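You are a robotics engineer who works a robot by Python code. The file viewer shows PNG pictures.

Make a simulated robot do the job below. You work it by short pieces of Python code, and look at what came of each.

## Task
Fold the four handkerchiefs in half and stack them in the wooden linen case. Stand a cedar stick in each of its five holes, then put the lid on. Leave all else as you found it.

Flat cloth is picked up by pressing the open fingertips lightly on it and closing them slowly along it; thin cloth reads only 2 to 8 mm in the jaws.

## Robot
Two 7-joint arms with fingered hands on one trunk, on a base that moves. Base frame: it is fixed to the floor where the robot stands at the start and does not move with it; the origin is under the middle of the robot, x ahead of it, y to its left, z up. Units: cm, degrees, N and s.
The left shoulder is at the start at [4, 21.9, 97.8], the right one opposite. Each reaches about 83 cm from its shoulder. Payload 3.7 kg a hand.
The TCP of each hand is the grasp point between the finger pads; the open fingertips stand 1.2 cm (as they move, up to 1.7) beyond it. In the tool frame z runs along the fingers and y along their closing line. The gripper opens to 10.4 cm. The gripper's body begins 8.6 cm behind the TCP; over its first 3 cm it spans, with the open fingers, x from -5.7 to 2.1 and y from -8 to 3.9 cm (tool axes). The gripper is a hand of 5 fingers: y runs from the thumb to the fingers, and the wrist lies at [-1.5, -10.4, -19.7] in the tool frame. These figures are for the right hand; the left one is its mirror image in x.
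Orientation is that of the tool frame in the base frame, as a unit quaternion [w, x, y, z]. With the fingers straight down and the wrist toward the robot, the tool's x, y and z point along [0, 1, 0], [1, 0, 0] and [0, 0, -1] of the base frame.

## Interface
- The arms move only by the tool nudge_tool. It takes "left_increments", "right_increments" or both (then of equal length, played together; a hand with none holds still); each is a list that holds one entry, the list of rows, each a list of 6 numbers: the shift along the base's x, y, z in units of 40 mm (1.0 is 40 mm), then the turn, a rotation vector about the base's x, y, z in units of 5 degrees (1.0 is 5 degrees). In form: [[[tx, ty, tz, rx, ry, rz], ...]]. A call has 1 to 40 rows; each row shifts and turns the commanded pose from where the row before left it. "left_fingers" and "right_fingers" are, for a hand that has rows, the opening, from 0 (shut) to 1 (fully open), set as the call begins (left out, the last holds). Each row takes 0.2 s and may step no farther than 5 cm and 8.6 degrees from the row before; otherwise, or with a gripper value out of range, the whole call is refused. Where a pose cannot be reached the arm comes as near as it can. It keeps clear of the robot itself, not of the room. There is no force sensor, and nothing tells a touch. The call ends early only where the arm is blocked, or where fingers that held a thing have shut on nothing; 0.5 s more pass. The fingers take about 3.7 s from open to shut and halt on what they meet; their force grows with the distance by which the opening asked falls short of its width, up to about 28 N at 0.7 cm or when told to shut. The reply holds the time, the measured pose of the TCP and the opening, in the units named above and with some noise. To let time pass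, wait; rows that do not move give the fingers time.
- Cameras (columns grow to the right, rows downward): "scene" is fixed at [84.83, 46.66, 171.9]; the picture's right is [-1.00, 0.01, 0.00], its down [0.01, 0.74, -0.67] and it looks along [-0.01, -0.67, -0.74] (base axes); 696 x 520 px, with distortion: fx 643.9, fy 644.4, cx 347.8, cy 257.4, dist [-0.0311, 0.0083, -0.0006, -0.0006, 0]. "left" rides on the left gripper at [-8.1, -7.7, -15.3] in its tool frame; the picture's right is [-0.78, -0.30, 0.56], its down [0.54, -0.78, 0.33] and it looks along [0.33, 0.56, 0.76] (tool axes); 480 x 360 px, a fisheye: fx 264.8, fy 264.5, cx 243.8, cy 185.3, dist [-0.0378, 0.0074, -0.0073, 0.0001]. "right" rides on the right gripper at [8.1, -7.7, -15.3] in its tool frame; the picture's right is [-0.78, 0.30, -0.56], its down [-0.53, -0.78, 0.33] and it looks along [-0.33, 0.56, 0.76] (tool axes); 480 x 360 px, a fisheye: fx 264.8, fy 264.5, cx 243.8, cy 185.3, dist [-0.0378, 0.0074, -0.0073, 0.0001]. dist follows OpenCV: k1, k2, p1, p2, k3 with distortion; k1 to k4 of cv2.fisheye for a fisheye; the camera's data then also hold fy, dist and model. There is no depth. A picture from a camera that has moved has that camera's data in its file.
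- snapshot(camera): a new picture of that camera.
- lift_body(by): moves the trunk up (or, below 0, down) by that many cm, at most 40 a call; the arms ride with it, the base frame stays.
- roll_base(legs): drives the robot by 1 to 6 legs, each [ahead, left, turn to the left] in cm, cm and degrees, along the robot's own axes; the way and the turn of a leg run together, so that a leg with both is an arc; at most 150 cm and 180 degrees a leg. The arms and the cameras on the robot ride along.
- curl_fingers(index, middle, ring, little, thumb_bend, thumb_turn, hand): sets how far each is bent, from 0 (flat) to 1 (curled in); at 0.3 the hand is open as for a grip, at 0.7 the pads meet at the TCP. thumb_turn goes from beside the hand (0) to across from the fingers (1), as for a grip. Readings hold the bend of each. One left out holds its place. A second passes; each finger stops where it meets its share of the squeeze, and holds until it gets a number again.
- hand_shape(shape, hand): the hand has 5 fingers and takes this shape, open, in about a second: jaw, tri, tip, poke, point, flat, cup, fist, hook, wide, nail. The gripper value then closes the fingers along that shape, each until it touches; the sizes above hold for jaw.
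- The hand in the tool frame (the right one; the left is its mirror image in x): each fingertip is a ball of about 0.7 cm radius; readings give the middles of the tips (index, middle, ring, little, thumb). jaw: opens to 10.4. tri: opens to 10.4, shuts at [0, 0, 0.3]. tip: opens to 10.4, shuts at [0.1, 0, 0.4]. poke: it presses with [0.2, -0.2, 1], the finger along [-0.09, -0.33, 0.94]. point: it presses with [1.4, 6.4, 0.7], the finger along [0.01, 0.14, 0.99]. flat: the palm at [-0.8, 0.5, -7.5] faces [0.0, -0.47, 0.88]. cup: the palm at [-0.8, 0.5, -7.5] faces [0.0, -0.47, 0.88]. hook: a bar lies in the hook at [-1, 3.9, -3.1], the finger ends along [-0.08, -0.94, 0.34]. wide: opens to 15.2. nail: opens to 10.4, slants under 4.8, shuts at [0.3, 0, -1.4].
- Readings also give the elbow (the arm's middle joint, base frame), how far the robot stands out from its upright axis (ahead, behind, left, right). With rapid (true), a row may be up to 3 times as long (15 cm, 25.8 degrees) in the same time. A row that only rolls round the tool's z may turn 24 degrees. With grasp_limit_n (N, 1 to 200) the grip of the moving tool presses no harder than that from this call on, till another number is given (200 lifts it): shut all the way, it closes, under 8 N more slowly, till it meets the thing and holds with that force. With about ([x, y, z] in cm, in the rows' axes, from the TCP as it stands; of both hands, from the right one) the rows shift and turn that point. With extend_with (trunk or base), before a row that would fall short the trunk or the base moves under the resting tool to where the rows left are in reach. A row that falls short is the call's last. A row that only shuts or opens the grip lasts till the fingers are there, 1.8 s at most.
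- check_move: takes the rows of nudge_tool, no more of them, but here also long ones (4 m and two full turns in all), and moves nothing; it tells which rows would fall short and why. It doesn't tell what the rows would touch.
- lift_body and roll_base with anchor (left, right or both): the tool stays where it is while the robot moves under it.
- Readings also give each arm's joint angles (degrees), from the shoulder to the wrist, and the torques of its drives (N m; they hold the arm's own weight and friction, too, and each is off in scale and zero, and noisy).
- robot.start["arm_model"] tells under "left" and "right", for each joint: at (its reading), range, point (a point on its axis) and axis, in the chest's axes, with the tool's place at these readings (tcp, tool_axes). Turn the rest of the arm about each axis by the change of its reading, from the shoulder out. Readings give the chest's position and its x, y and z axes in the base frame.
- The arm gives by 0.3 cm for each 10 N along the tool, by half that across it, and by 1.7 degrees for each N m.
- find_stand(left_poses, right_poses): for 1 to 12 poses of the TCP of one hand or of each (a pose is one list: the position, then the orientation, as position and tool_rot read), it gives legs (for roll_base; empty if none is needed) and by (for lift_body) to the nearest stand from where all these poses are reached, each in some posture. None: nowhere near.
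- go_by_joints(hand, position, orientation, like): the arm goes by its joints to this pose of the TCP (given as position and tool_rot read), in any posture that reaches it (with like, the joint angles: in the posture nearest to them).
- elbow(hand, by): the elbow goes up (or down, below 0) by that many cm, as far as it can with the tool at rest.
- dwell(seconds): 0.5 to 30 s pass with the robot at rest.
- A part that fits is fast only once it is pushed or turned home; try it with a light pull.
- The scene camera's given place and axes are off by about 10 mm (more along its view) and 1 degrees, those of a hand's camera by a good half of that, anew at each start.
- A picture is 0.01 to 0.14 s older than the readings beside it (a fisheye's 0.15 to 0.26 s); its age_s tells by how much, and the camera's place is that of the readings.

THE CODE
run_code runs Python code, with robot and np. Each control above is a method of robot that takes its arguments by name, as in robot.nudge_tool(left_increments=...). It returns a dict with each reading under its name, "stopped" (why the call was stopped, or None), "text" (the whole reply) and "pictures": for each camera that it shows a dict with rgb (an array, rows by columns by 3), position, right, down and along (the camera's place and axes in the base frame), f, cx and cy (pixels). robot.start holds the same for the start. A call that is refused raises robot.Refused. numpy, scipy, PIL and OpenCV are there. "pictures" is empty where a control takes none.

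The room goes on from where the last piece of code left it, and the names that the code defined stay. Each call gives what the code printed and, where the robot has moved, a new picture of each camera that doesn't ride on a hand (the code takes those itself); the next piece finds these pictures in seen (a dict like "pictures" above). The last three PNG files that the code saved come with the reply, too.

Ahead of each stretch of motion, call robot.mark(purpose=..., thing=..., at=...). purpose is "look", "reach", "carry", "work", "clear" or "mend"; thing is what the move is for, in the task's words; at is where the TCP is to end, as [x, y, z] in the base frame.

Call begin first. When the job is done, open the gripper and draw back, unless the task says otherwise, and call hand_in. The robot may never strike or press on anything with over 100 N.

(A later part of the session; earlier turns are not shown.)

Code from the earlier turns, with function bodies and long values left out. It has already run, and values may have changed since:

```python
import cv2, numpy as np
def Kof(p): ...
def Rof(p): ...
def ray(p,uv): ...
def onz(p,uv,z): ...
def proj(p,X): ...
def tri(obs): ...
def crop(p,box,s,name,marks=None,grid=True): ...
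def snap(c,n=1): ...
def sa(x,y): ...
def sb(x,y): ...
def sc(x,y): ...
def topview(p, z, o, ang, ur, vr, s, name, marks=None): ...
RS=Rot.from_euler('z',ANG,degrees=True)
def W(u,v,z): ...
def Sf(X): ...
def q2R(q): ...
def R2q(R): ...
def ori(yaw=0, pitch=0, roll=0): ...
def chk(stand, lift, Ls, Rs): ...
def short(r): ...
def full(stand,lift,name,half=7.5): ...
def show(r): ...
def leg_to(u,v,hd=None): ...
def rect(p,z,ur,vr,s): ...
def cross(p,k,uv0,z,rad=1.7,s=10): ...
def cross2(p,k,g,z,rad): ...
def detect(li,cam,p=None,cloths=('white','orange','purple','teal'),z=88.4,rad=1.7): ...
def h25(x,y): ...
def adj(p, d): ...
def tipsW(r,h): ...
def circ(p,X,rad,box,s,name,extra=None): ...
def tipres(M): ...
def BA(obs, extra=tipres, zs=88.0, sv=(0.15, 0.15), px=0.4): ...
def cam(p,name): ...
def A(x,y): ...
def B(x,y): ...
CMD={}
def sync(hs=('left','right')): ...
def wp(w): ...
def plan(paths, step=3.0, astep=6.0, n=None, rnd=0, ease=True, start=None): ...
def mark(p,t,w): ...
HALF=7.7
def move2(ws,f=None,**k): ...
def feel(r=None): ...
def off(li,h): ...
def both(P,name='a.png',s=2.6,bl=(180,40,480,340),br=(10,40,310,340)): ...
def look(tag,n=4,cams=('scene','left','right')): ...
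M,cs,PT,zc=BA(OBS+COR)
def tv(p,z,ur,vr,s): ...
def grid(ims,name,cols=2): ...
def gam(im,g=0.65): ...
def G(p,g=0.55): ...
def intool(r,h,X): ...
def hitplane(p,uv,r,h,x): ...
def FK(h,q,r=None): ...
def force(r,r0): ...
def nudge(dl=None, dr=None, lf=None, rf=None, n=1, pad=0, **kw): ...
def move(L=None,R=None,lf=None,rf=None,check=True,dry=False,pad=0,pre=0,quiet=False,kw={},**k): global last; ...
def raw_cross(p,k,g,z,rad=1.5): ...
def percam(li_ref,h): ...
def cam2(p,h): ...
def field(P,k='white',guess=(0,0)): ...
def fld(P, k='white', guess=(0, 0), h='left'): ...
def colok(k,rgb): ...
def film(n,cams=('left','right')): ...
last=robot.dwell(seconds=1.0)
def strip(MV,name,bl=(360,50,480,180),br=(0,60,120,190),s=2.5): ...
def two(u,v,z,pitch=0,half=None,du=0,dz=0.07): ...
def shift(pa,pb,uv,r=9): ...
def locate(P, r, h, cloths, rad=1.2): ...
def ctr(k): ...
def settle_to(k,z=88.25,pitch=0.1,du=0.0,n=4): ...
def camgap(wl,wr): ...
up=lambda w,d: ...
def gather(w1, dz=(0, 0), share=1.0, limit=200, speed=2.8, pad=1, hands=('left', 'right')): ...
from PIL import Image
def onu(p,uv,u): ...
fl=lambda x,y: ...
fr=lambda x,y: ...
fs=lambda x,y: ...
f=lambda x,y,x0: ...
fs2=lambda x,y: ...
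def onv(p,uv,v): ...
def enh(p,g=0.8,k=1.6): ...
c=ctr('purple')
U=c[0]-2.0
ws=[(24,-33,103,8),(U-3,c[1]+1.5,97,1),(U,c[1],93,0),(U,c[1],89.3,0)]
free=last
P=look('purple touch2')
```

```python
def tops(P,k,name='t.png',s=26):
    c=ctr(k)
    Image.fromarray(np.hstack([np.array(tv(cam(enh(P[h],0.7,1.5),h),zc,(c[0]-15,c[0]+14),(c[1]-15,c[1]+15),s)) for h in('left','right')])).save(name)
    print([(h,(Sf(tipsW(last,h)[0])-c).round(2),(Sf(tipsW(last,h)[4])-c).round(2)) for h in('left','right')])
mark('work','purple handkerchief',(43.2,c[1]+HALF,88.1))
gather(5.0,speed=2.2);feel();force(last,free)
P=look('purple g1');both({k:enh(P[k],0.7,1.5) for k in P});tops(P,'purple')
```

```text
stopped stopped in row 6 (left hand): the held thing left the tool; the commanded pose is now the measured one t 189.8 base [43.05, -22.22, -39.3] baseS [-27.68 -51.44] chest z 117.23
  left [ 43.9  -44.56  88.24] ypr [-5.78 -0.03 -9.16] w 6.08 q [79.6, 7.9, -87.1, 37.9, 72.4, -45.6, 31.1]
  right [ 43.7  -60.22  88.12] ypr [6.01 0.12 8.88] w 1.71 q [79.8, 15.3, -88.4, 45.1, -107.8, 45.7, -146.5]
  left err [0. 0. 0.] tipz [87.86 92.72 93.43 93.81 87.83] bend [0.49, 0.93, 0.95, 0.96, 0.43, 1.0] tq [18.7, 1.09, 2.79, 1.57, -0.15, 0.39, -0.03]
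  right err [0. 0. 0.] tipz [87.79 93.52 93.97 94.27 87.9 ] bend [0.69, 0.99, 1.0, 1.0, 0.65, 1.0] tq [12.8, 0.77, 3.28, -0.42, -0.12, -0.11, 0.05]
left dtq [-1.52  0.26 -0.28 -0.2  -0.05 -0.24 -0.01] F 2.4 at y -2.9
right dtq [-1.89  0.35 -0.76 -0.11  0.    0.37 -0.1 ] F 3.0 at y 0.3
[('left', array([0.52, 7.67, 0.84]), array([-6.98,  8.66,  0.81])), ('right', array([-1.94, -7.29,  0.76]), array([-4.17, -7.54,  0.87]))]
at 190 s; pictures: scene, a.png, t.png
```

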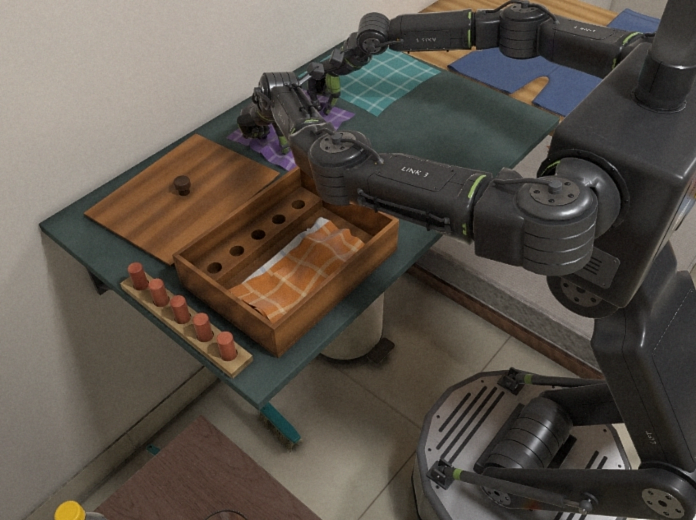

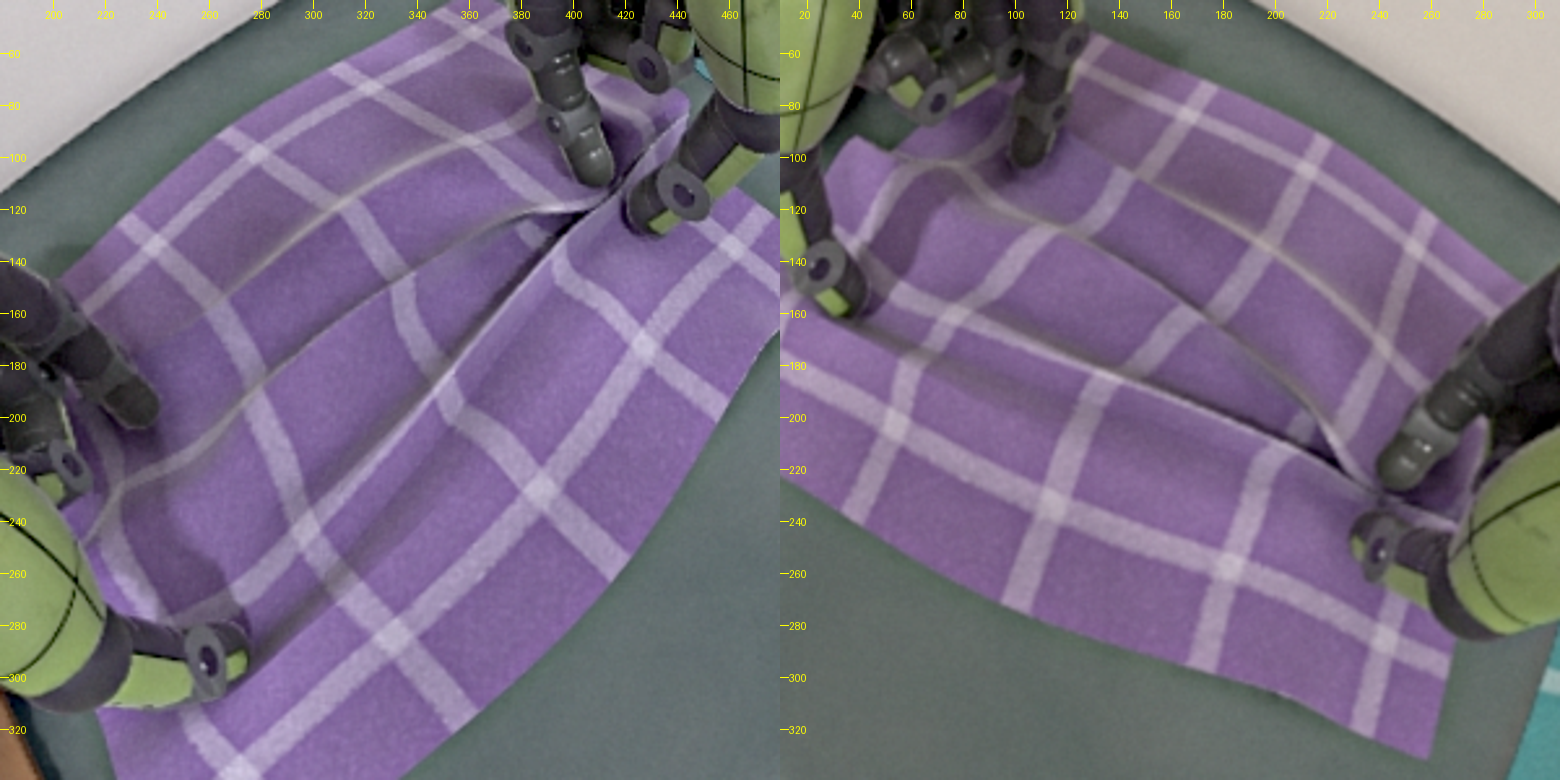

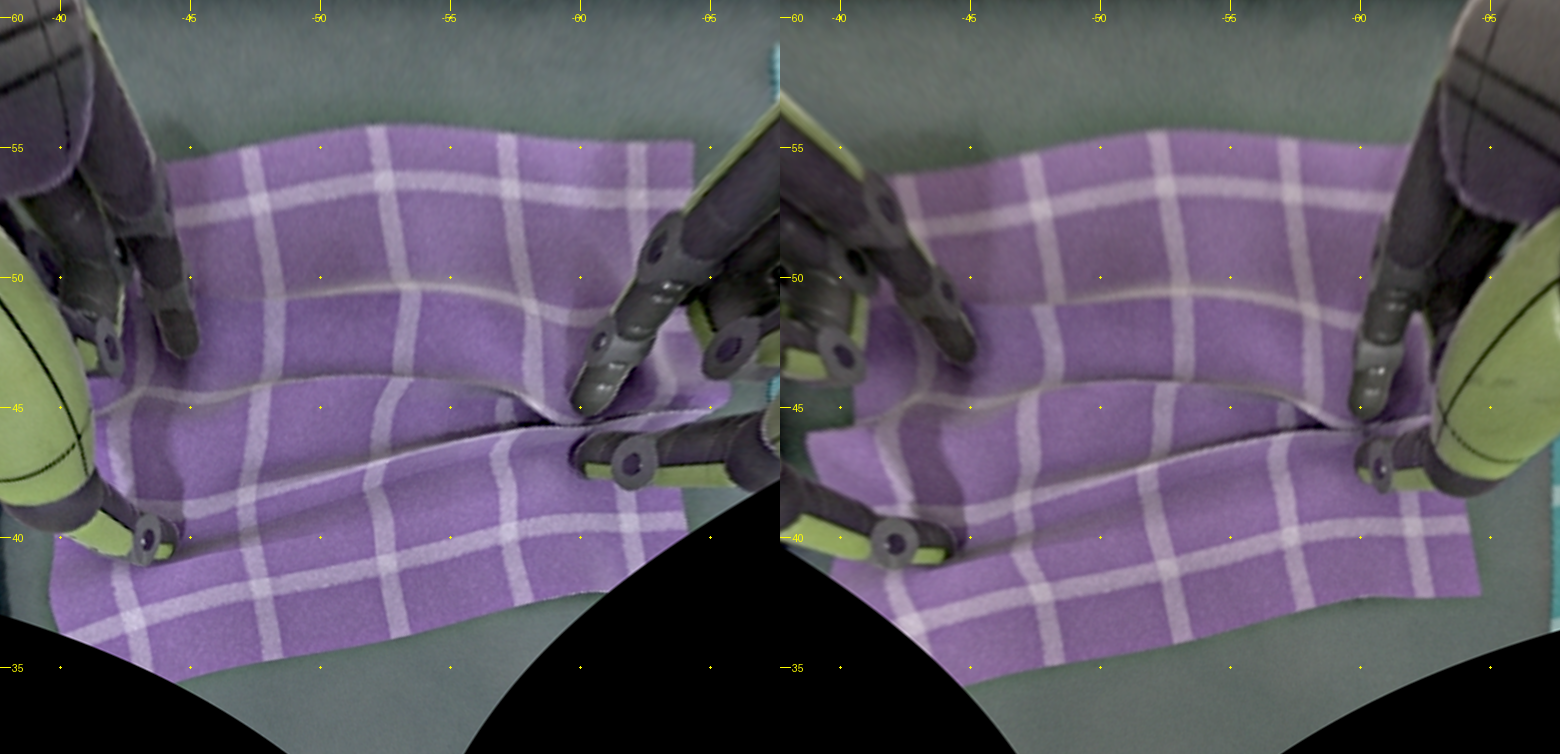

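```python
mark('mend','purple handkerchief',(42.2,-60.4,88.1))
y=RS.inv().apply(CMD['right'][1].apply([0,1,0]));y[2]=0;y/=np.linalg.norm(y)
nudge(None,-y*1.6+[0,0,-0.12],rf=4.7/10.4,n=5,pad=1);feel();force(last,free)
P=look('purple g2');both({k:enh(P[k],0.7,1.5) for k in P});tops(P,'purple')
```

```text
stopped None t 191.8 base [43.06, -22.22, -39.3] baseS [-27.68 -51.43] chest z 117.21
  left [ 43.91 -44.56  88.23] ypr [-5.89 -0.03 -9.16] w 5.09 q [79.6, 7.9, -87.1, 37.8, 72.5, -45.7, 31.0]
  right [ 42.16 -60.46  87.91] ypr [5.91 0.23 8.94] w 3.08 q [79.8, 19.0, -89.8, 53.0, -110.9, 46.2, -140.7]
  left err [ 0.01  0.01 -0.01] tipz [87.95 92.71 93.42 93.8  88.04] bend [0.51, 0.93, 0.95, 0.96, 0.51, 1.0] tq [19.37, 0.26, 3.26, 1.23, -0.02, 0.5, -0.05]
  right err [ 0.05 -0.08 -0.09] tipz [88.04 92.87 93.34 93.79 88.03] bend [0.71, 0.96, 0.97, 0.99, 0.62, 1.0] tq [12.68, 0.24, 4.3, -0.31, -0.15, -0.24, 0.2]
left dtq [-0.85 -0.57  0.19 -0.54  0.08 -0.13 -0.03] F 0.5 at y 24.4
right dtq [-2.01 -0.18  0.26  0.   -0.03  0.24  0.05] F 2.5 at y -3.1
[('left', array([0.46, 7.65, 0.93]), array([-6.08,  8.38,  1.01])), ('right', array([-3.63, -7.36,  1.01]), array([-5.35, -7.71,  1.01]))]
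at 193 s; pictures: scene, a.png, t.png
```

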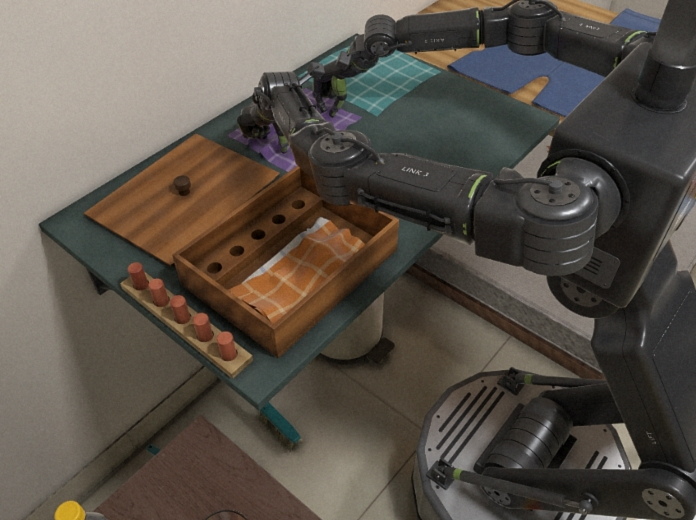

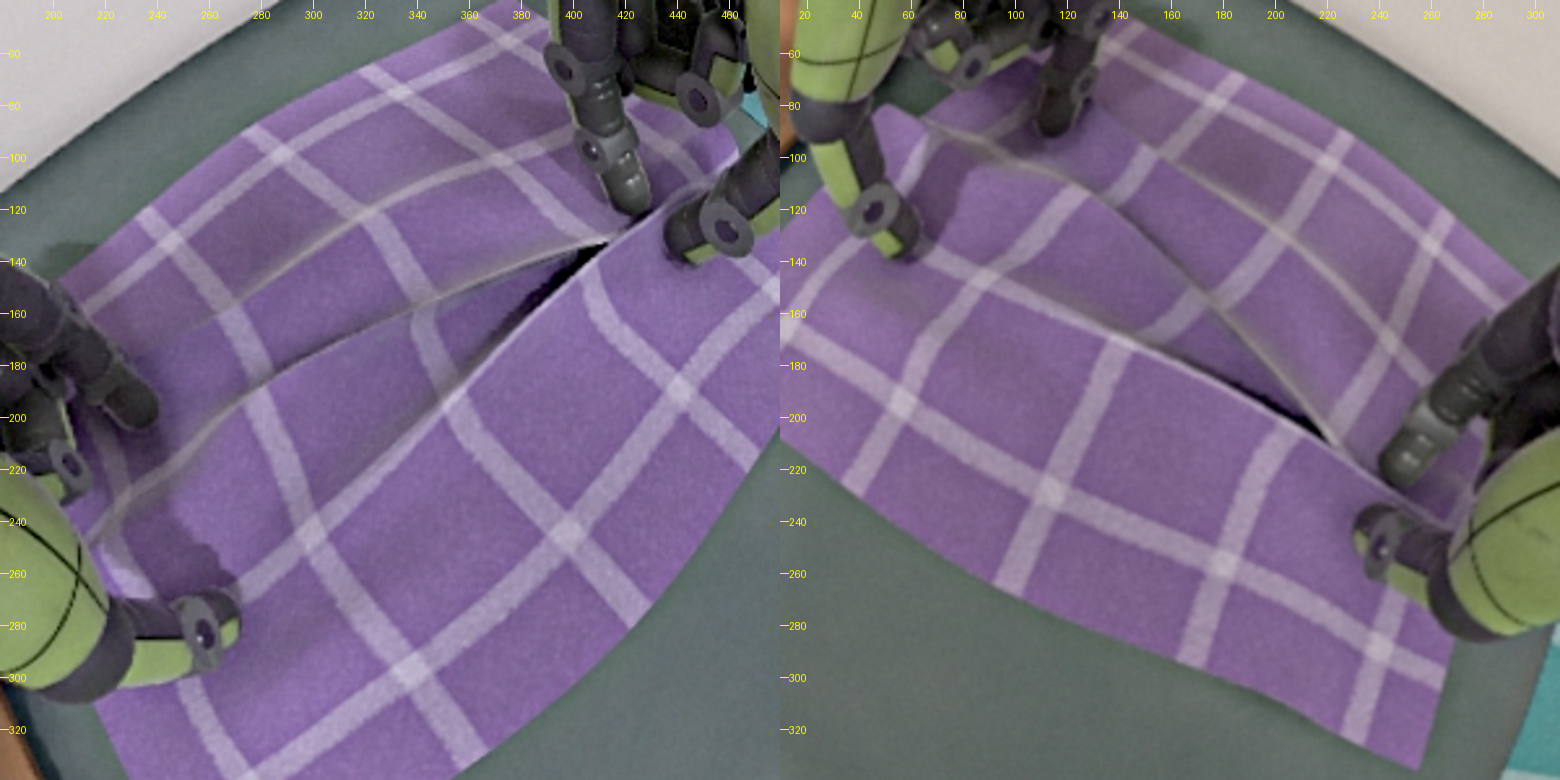

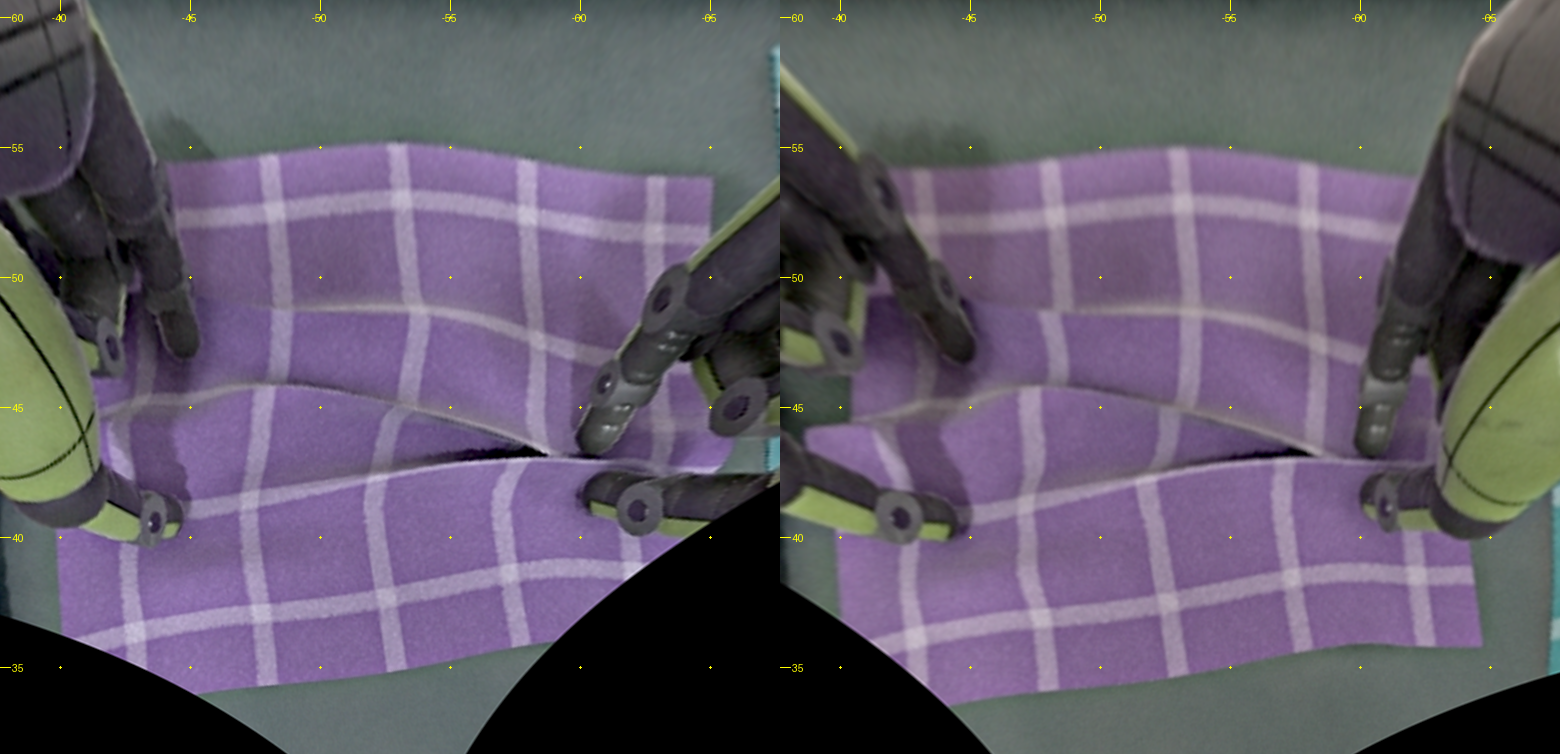

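```python
print(last['right_fingertips'],last['left_fingertips'])
last=robot.dwell(seconds=0.5);show(last);feel();force(last,free)
print(last['right_fingertips'],last['left_fingertips'])
P=look('purple g3');both({k:enh(P[k],0.7,1.5) for k in P},s=5,bl=(330,50,480,200),br=(170,150,320,300))
```

```text
[[0.35, 0.92, -0.08], [-0.87, -0.33, -5.16], [-2.5, -0.71, -5.89], [-3.63, -0.76, -6.52], [0.18, -0.83, -0.09]] [[-0.09, 3.25, 0.3], [0.88, -0.35, -4.68], [2.4, -0.69, -5.64], [3.6, -0.82, -6.22], [-0.05, -3.33, 0.2]]
stopped None t 193.1 base [43.05, -22.22, -39.3] baseS [-27.68 -51.44] chest z 117.24
  left [ 43.86 -44.55  88.23] ypr [-5.89 -0.03 -9.16] w 4.98 q [79.6, 7.9, -87.1, 37.7, 72.5, -45.6, 31.0]
  right [ 42.17 -60.39  88.13] ypr [5.9  0.07 8.98] w 1.63 q [80.0, 19.0, -89.7, 53.0, -110.8, 46.3, -140.8]
  left err [-0.04  0.02 -0.01] tipz [87.94 92.71 93.42 93.8  88.04] bend [0.51, 0.93, 0.95, 0.96, 0.51, 1.0] tq [19.64, 0.15, 3.08, 0.78, -0.08, 0.46, -0.1]
  right err [ 0.06 -0.01  0.13] tipz [87.84 93.01 93.49 93.83 87.94] bend [0.66, 0.95, 0.97, 0.98, 0.65, 1.0] tq [11.53, -0.08, 2.99, -1.23, -0.11, 0.09, -0.06]
left dtq [-0.58 -0.68  0.01 -0.99  0.02 -0.17 -0.08] F 0.9 at y 7.9
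right dtq [-3.16 -0.5  -1.05 -0.92  0.01  0.57 -0.21] F 5.1 at y -1.0
[[0.06, 1.32, 0.3], [-0.77, -0.36, -5.06], [-2.44, -0.62, -5.81], [-3.63, -0.8, -6.34], [-0.01, -1.09, 0.19]] [[0.0, 3.17, 0.3], [0.88, -0.35, -4.68], [2.4, -0.69, -5.64], [3.6, -0.82, -6.22], [-0.05, -3.33, 0.2]]
at 193 s; pictures: scene, a.png
```

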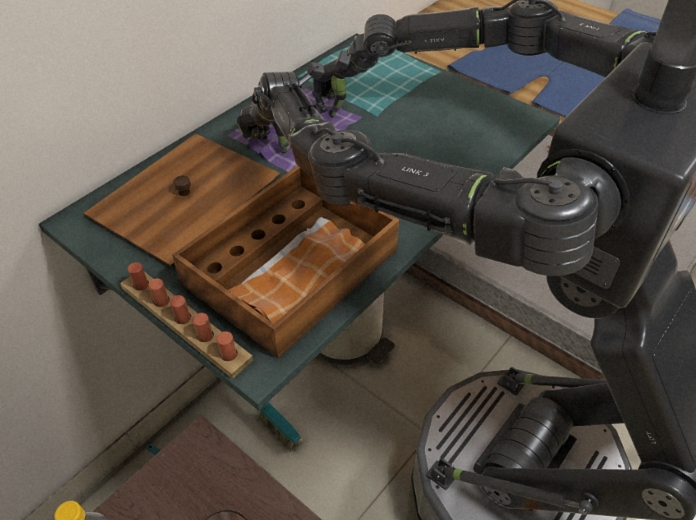

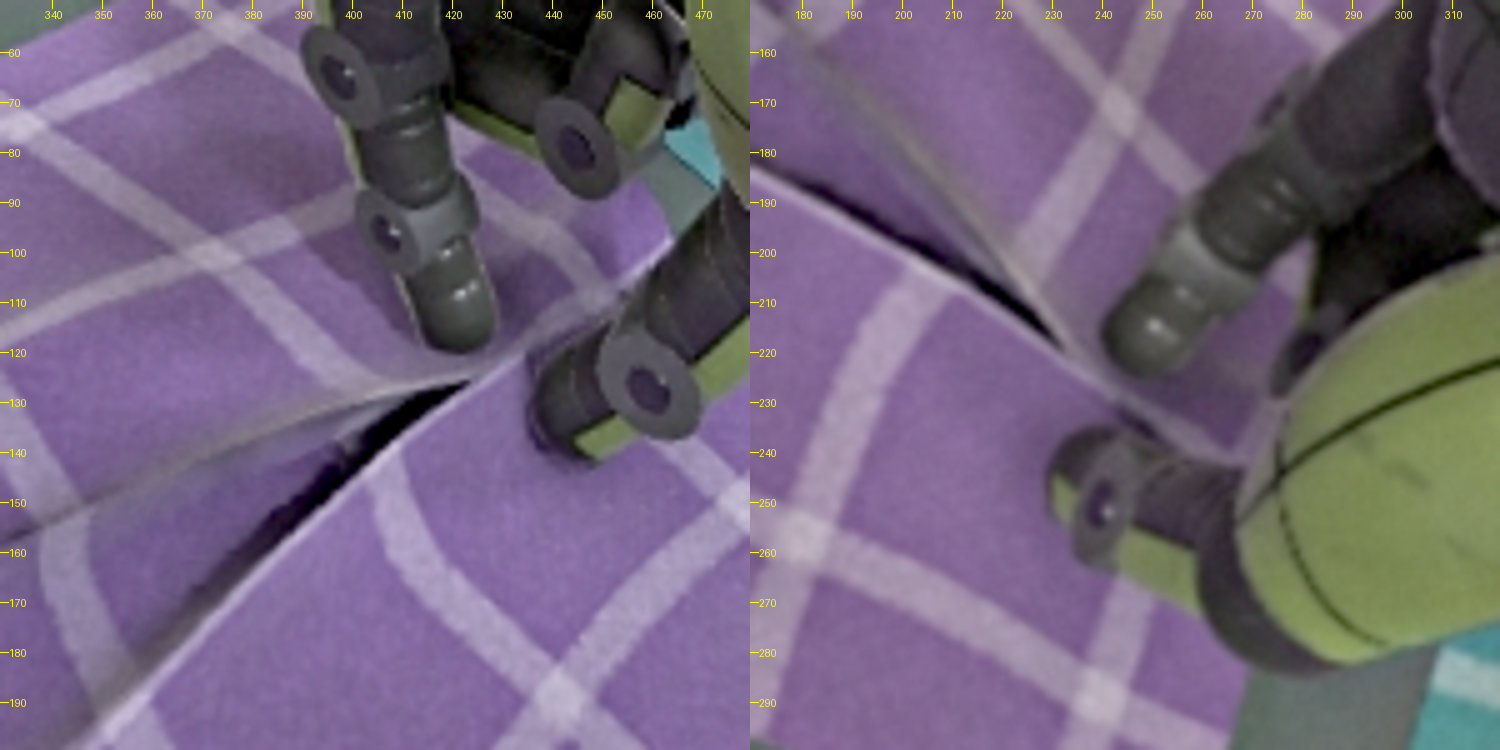

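```python
mark('mend','purple handkerchief',(40.7,-60.5,88.1))
nudge(None,-y*1.5+[0,0,0.05],rf=0.8,n=7,pad=5);feel();force(last,free)
P=look('purple g4');both({k:enh(P[k],0.7,1.5) for k in P});tops(P,'purple')
```

```text
stopped None t 196.0 base [43.05, -22.22, -39.3] baseS [-27.68 -51.44] chest z 117.24
  left [ 43.85 -44.55  88.24] ypr [-5.89 -0.03 -9.16] w 5.02 q [79.6, 7.9, -87.1, 37.8, 72.5, -45.7, 31.0]
  right [ 40.68 -60.58  88.2 ] ypr [5.91 0.17 9.04] w 6.84 q [80.2, 22.1, -90.5, 59.7, -113.5, 47.2, -136.0]
  left err [-0.05  0.01  0.  ] tipz [87.8  92.72 93.43 93.81 88.05] bend [0.51, 0.93, 0.95, 0.96, 0.51, 1.0] tq [19.33, 1.17, 3.19, 0.78, -0.26, 0.65, -0.07]
  right err [ 0.06 -0.04  0.15] tipz [87.86 93.08 93.63 93.96 87.88] bend [0.42, 0.95, 0.97, 0.98, 0.44, 1.0] tq [10.73, -0.23, 3.49, -0.47, 0.01, 0.17, -0.07]
left dtq [-0.89  0.34  0.12 -0.99 -0.16  0.02 -0.05] F 2.0 at y -16.1
right dtq [-3.96 -0.65 -0.55 -0.16  0.13  0.65 -0.22] F 5.3 at y 1.4
[('left', array([0.35, 7.72, 0.77]), array([-6.14,  8.39,  1.02])), ('right', array([-1.7 , -7.36,  0.83]), array([-9.83, -8.31,  0.85]))]
at 196 s; pictures: scene, a.png, t.png
```

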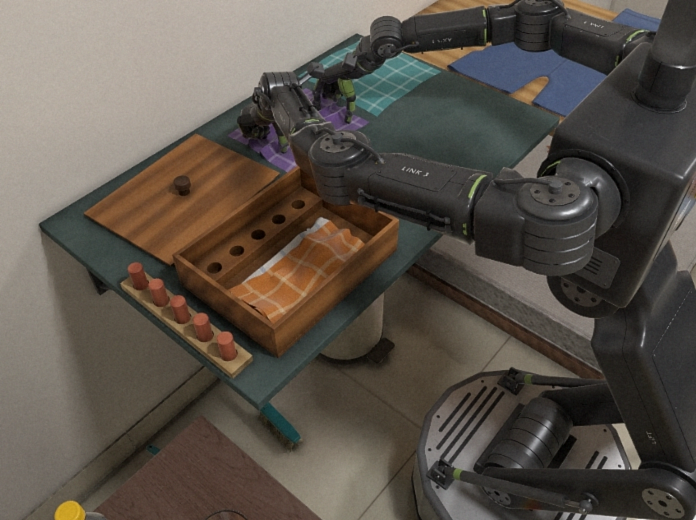

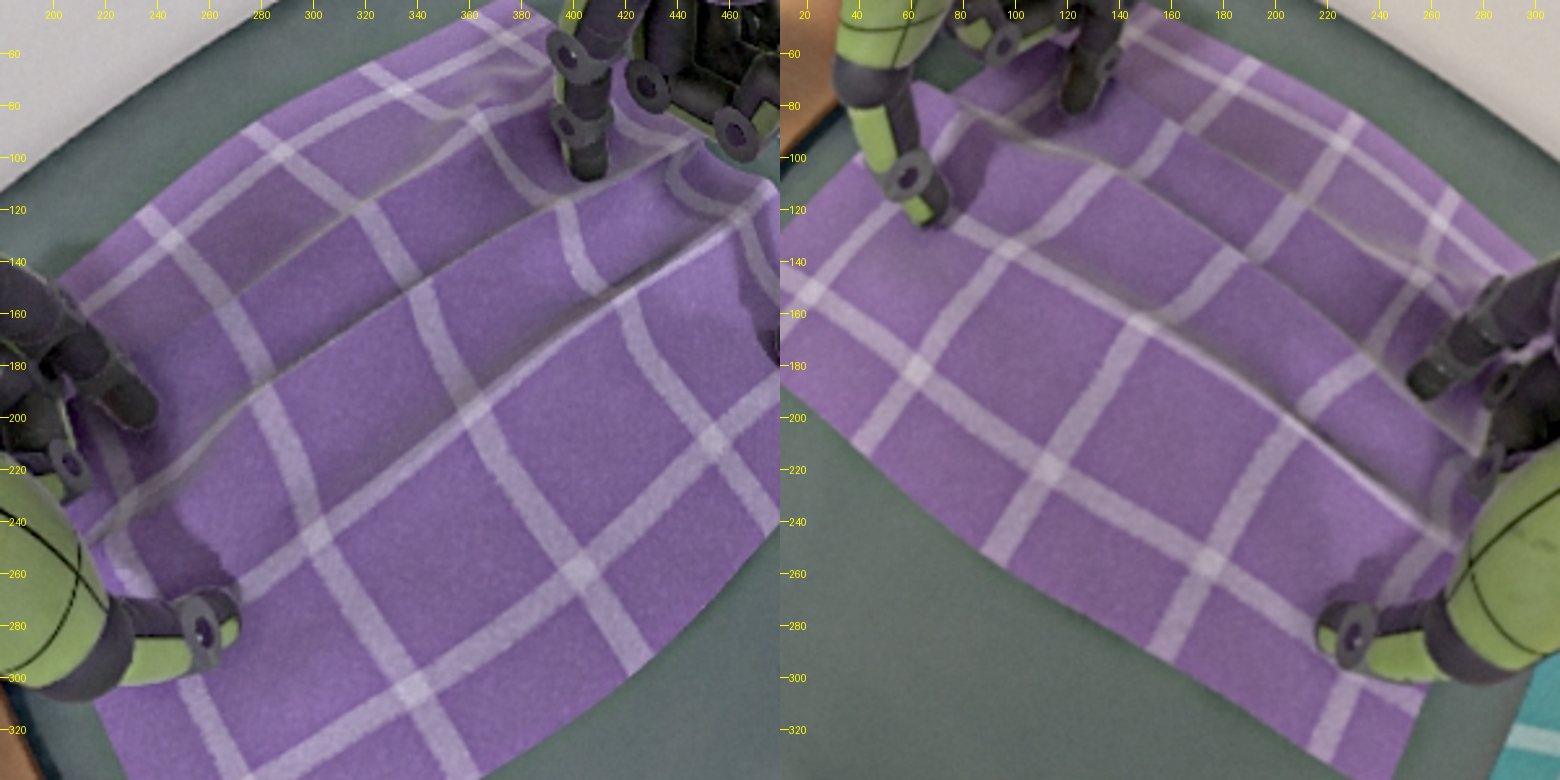

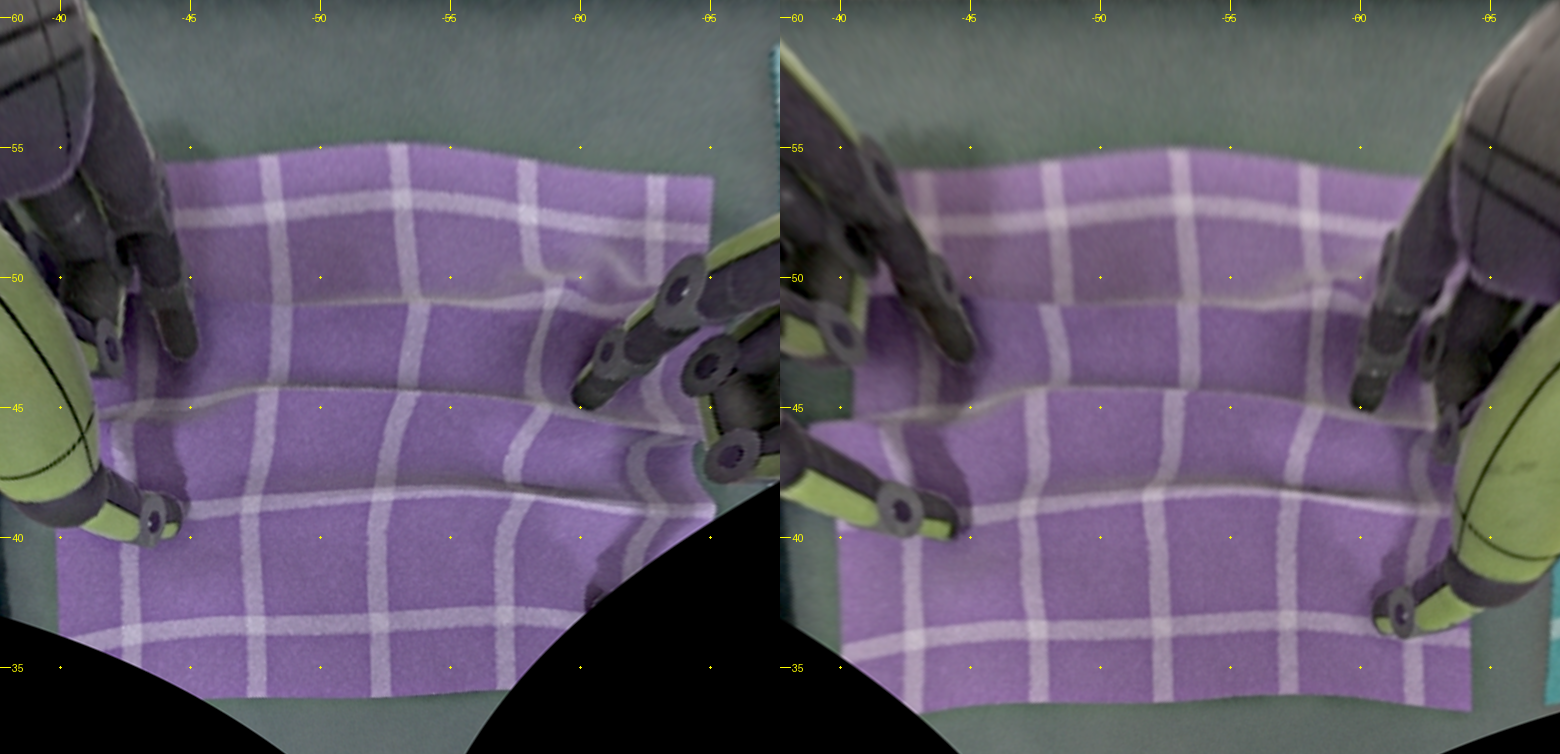

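```python
cl,cr=cam(P['left'],'left'),cam(P['right'],'right')
bl_=lambda x,y:(180+x/2.6-.5,40+y/2.6-.5); br_=lambda x,y:(10+(x-780)/2.6-.5,40+y/2.6-.5)
for nm,A,B in (('0',[(262,388),(415,280),(565,202)],[(1108,170),(1250,258),(1372,358)]),('-5',[(313,540),(472,405),(622,290)],[(1010,248),(1145,322),(1297,418)]),('+5',[(222,305),(365,208),(478,118)],[(1178,122),(1305,195),(1425,272)]),('-10',[(413,690),(578,570),(712,440)],[(917,372),(1050,470),(1213,567)])):
    for a,b in zip(A,B):
        X,e=tri([(cl,bl_(*a)),(cr,br_(*b))]);print(nm,Sf(X),e)
X,e=tri([(cl,bl_(120,492)),(cr,br_(962,112))]);print('0 at v+10',Sf(X),e)
X,e=tri([(cl,bl_(690,148)),(cr,br_(1470,445))]);print('0 at v-10',Sf(X),e)
for h in('left','right'):print(Sf(tipsW(last,h)[0]),Sf(tipsW(last,h)[4]))
```

```text
0 [ 44.96 -48.12  88.11] [0.16, 0.16]
0 [ 45.69 -53.36  87.19] [0.05, 0.05]
0 [ 44.57 -58.22  87.83] [0.01, 0.01]
-5 [ 41.21 -47.18  87.06] [0.04, 0.04]
-5 [ 41.44 -52.23  87.82] [0.11, 0.11]
-5 [ 41.27 -57.19  88.3 ] [0.07, 0.07]
+5 [ 48.18 -48.47  88.02] [0.03, 0.03]
+5 [ 48.24 -53.56  88.11] [0.1, 0.1]
+5 [ 48.5  -58.33  88.15] [0.02, 0.02]
-10 [ 36.6  -47.42  86.6 ] [0.08, 0.08]
-10 [ 36.76 -52.29  86.46] [0.08, 0.08]
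-10 [ 37.07 -57.4   86.24] [0.07, 0.07]
0 at v+10 [ 42.71 -44.33  90.54] [0.68, 0.68]
0 at v-10 [ 42.61 -61.47  89.64] [0.03, 0.03]
[ 47.02 -44.96  87.8 ] [ 40.53 -44.29  88.05]
[ 44.97 -60.04  87.86] [ 36.84 -60.99  87.88]
at 196 s; pictures: none, as the robot has not moved
```

```python
mark('reach','purple handkerchief',(44.5,-45.3,88.3))
nudge((0,0,2.2),(0,0,2.3),n=2)
move(L=[(44.5,-45.3,90.4,-6,0,-9)],R=[(44.15,-60.0,90.3,6,0,9)],lf=0.255,rf=0.255,n=8,pad=2)
P=look('purple hop',3);both({k:enh(P[k],0.7,1.5) for k in P})
```

```text
stopped None t 197.0 base [43.05, -22.22, -39.3] baseS [-27.68 -51.44] chest z 117.21
  left [ 43.93 -44.52  90.33] ypr [-5.89 -0.03 -9.16] w 5.02 q [81.4, 9.0, -86.4, 40.3, 72.2, -48.0, 32.0]
  right [ 40.57 -60.63  90.19] ypr [5.91 0.23 8.94] w 8.32 q [82.1, 23.1, -90.2, 61.9, -112.8, 49.4, -135.5]
stopped None t 199.2 base [43.05, -22.22, -39.3] baseS [-27.68 -51.44] chest z 117.21
  left [ 44.54 -45.2   90.3 ] ypr [-5.89 -0.03 -9.16] w 2.66 q [81.4, 6.0, -85.5, 35.1, 73.2, -47.7, 29.2]
  right [ 44.14 -60.06  90.17] ypr [5.93 0.38 8.89] w 2.51 q [81.7, 14.7, -87.8, 44.3, -106.6, 47.7, -147.6]
at 199 s; pictures: scene, a.png
```

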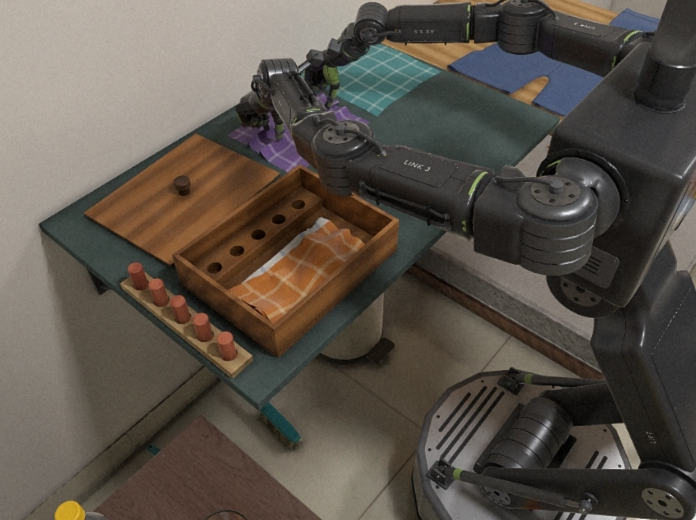

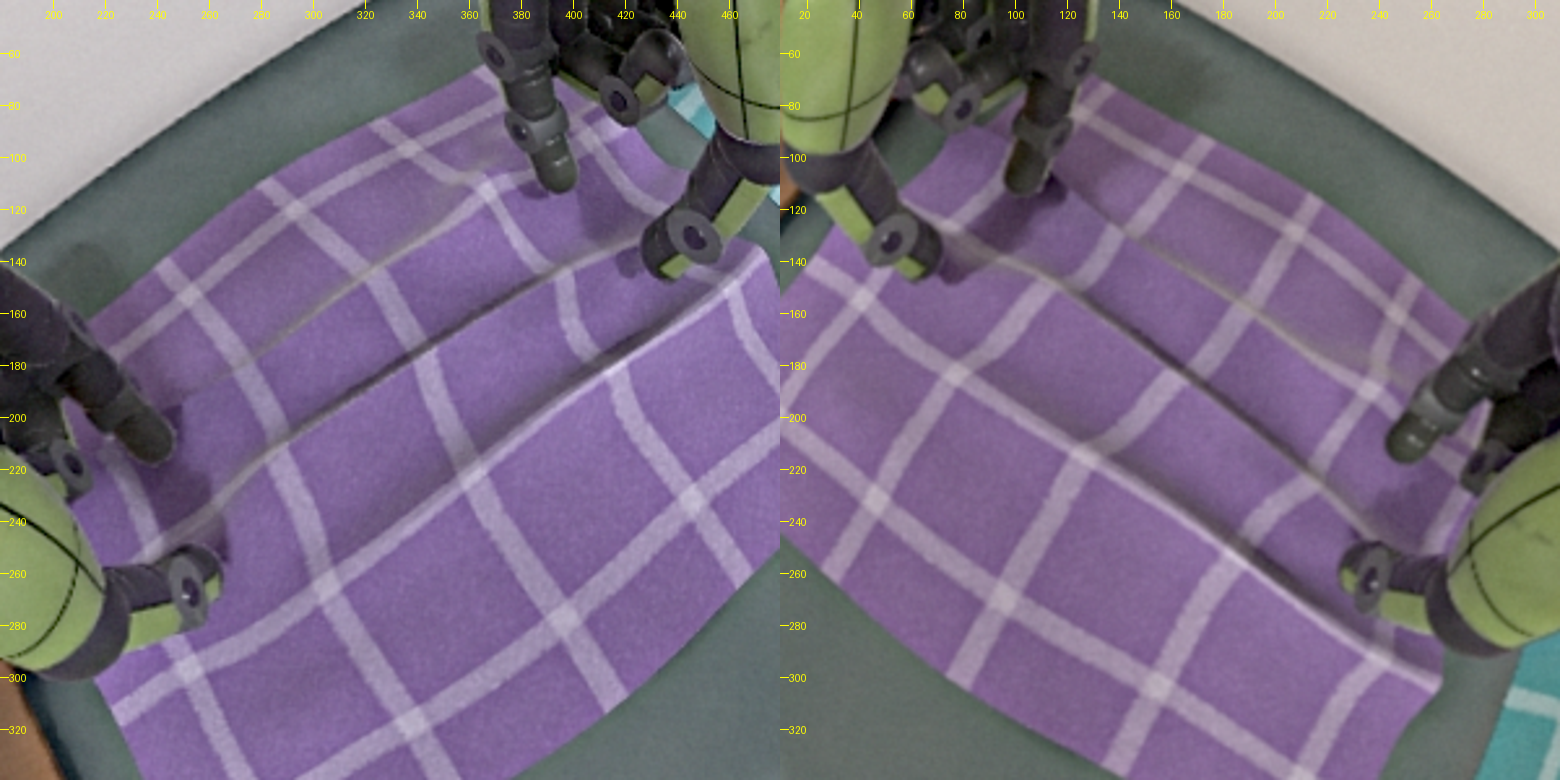

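```python
move(L=[(44.5,-45.3,88.36,-6,0,-9)],R=[(44.15,-60.0,88.34,6,0,9)],n=4,pad=1);feel();force(last,free)
P=look('purple straddle',3);both({k:enh(P[k],0.7,1.5) for k in P})
```

```text
stopped None t 200.6 base [43.05, -22.22, -39.3] baseS [-27.68 -51.44] chest z 117.22
  left [ 44.53 -45.25  88.29] ypr [-5.89 -0.03 -9.16] w 2.66 q [79.4, 4.7, -85.2, 32.5, 72.9, -45.7, 27.9]
  right [ 44.2  -60.01  88.26] ypr [5.91 0.12 8.88] w 2.55 q [79.9, 13.7, -88.0, 42.3, -106.8, 45.6, -148.4]
  left err [ 0.03  0.05 -0.07] tipz [87.93 92.83 93.28 93.86 88.03] bend [0.59, 0.93, 0.95, 0.96, 0.6, 1.0] tq [19.61, 0.11, 2.97, 0.98, -0.03, 0.64, -0.07]
  right err [ 0.05 -0.01 -0.08] tipz [87.85 92.82 93.44 93.65 87.99] bend [0.6, 0.93, 0.95, 0.96, 0.6, 1.0] tq [13.16, -1.3, 3.67, -0.64, -0.01, -0.3, 0.12]
left dtq [-0.61 -0.72 -0.1  -0.79  0.07  0.01 -0.05] F 0.2 at y 17.2
right dtq [-1.53 -1.72 -0.37 -0.33  0.11  0.18 -0.03] F 1.3 at y 10.0
at 201 s; pictures: scene, a.png
```

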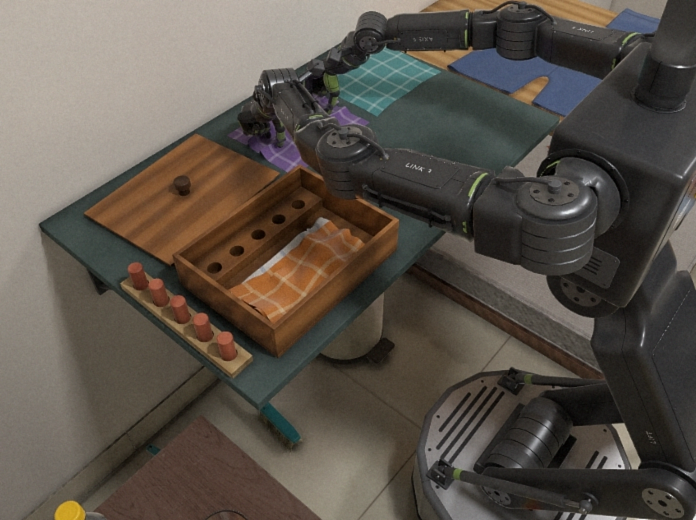

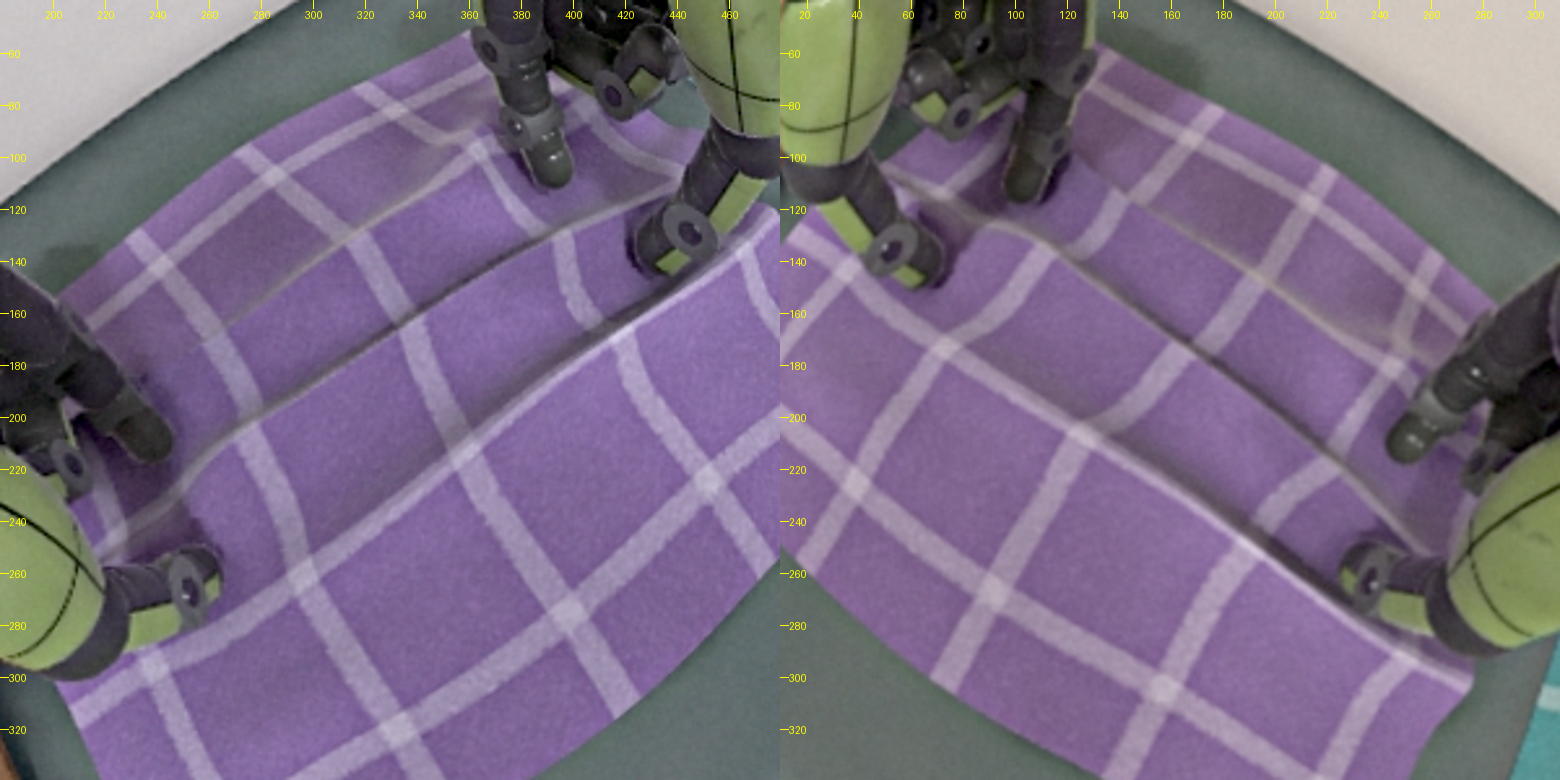

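```python
mark('work','purple handkerchief',(44.5,-45.3,88.2))
nudge((0,0,-0.08),(0,0,-0.04),lf=0,rf=0,n=3,pad=6,grasp_limit_n=7.5);feel();force(last,free)
print(last['left_fingertips'][0],last['left_fingertips'][4],last['right_fingertips'][0],last['right_fingertips'][4])
P=look('purple shut',3);both({k:enh(P[k],0.7,1.5) for k in P})
```

```text
stopped None t 204.0 base [43.05, -22.22, -39.3] baseS [-27.68 -51.44] chest z 117.24
  left [ 44.55 -45.22  88.31] ypr [-5.89 -0.03 -9.16] w 0.0 q [79.4, 4.6, -85.0, 32.1, 73.1, -45.7, 27.4]
  right [ 44.22 -60.04  88.3 ] ypr [ 5.89 -0.03  8.93] w 0.0 q [79.9, 13.8, -88.0, 42.4, -106.8, 45.6, -148.3]
  left err [0.05 0.08 0.03] tipz [87.93 94.   94.35 94.64 87.93] bend [0.68, 1.0, 1.0, 1.0, 0.7, 1.0] tq [18.01, 0.47, 2.32, 1.13, -0.13, 0.35, -0.1]
  right err [ 0.07 -0.04  0.  ] tipz [87.84 93.97 94.41 94.79 87.88] bend [0.65, 1.0, 1.0, 1.0, 0.7, 1.0] tq [12.63, -0.1, 3.24, -0.58, -0.01, 0.02, 0.03]
left dtq [-2.21 -0.36 -0.75 -0.64 -0.03 -0.28 -0.08] F 3.2 at y -2.4
right dtq [-2.06 -0.52 -0.8  -0.27  0.11  0.5  -0.12] F 2.7 at y 8.8
[-0.14, 0.54, 0.41] [-0.04, -0.9, 0.39] [0.11, 0.71, 0.48] [-0.01, -0.63, 0.42]
at 204 s; pictures: scene, a.png
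```

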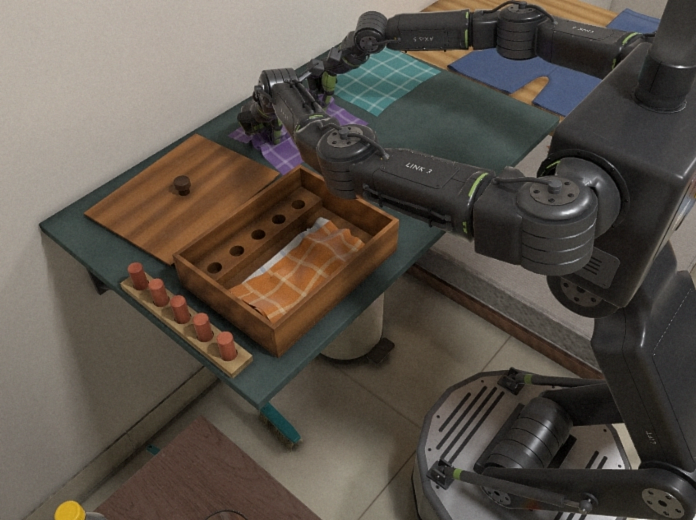

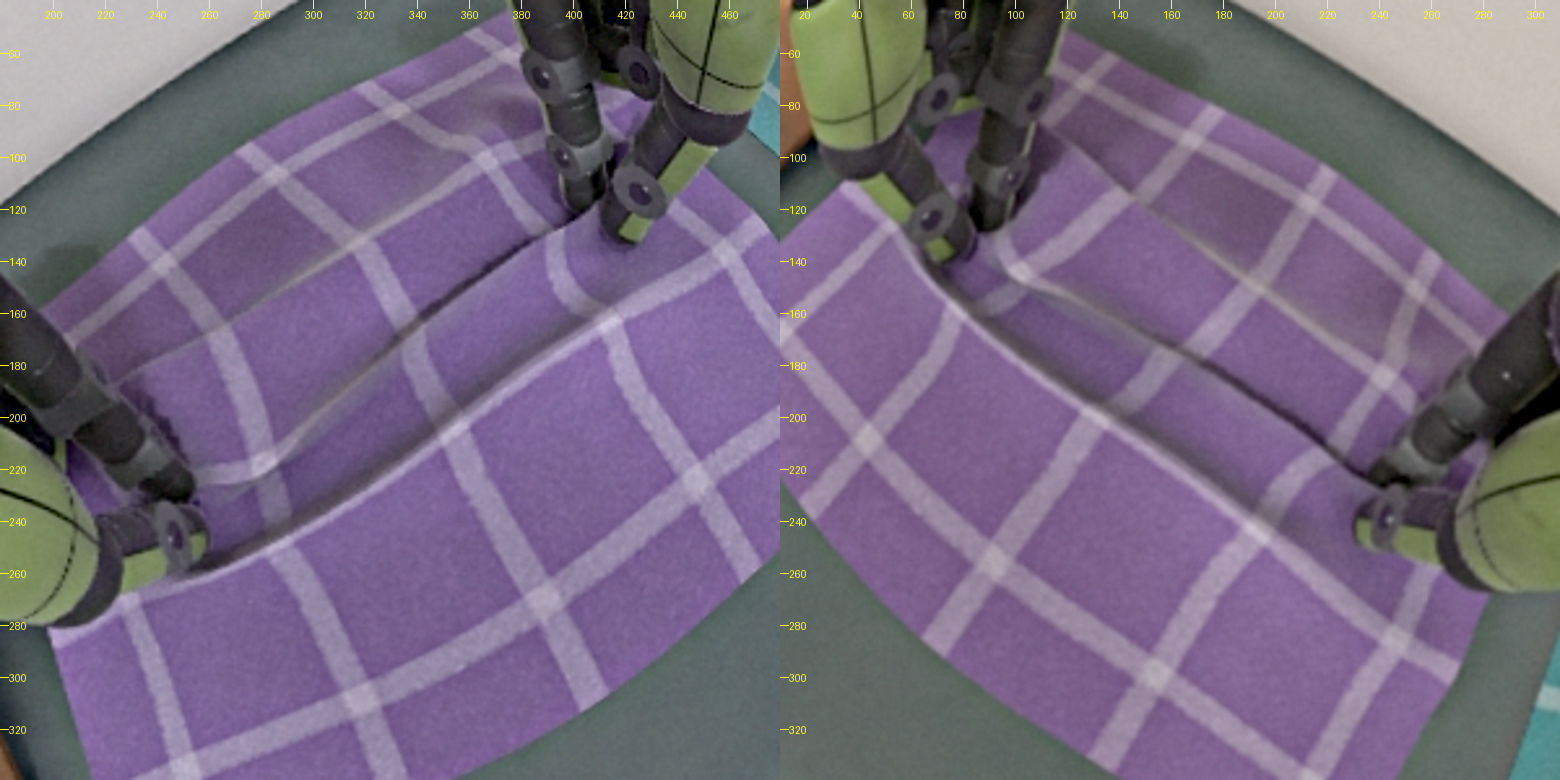

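```python
mark('work','purple handkerchief',(44.3,-45.3,91.3))
nudge((-0.1,0,3),(0,0,3),n=4)
P=look('purple lift1',3);both({k:enh(P[k],0.7,1.5) for k in P})
```

```text
stopped None t 205.9 base [43.05, -22.22, -39.3] baseS [-27.68 -51.44] chest z 117.23
  left [ 44.38 -45.25  91.24] ypr [-5.89 -0.03 -9.16] w 0.0 q [81.9, 6.8, -84.5, 37.1, 72.0, -49.0, 30.3]
  right [ 44.15 -60.02  91.04] ypr [5.91 0.12 8.88] w 0.0 q [82.5, 15.1, -87.8, 45.3, -106.6, 48.4, -147.0]
at 206 s; pictures: scene, a.png
```

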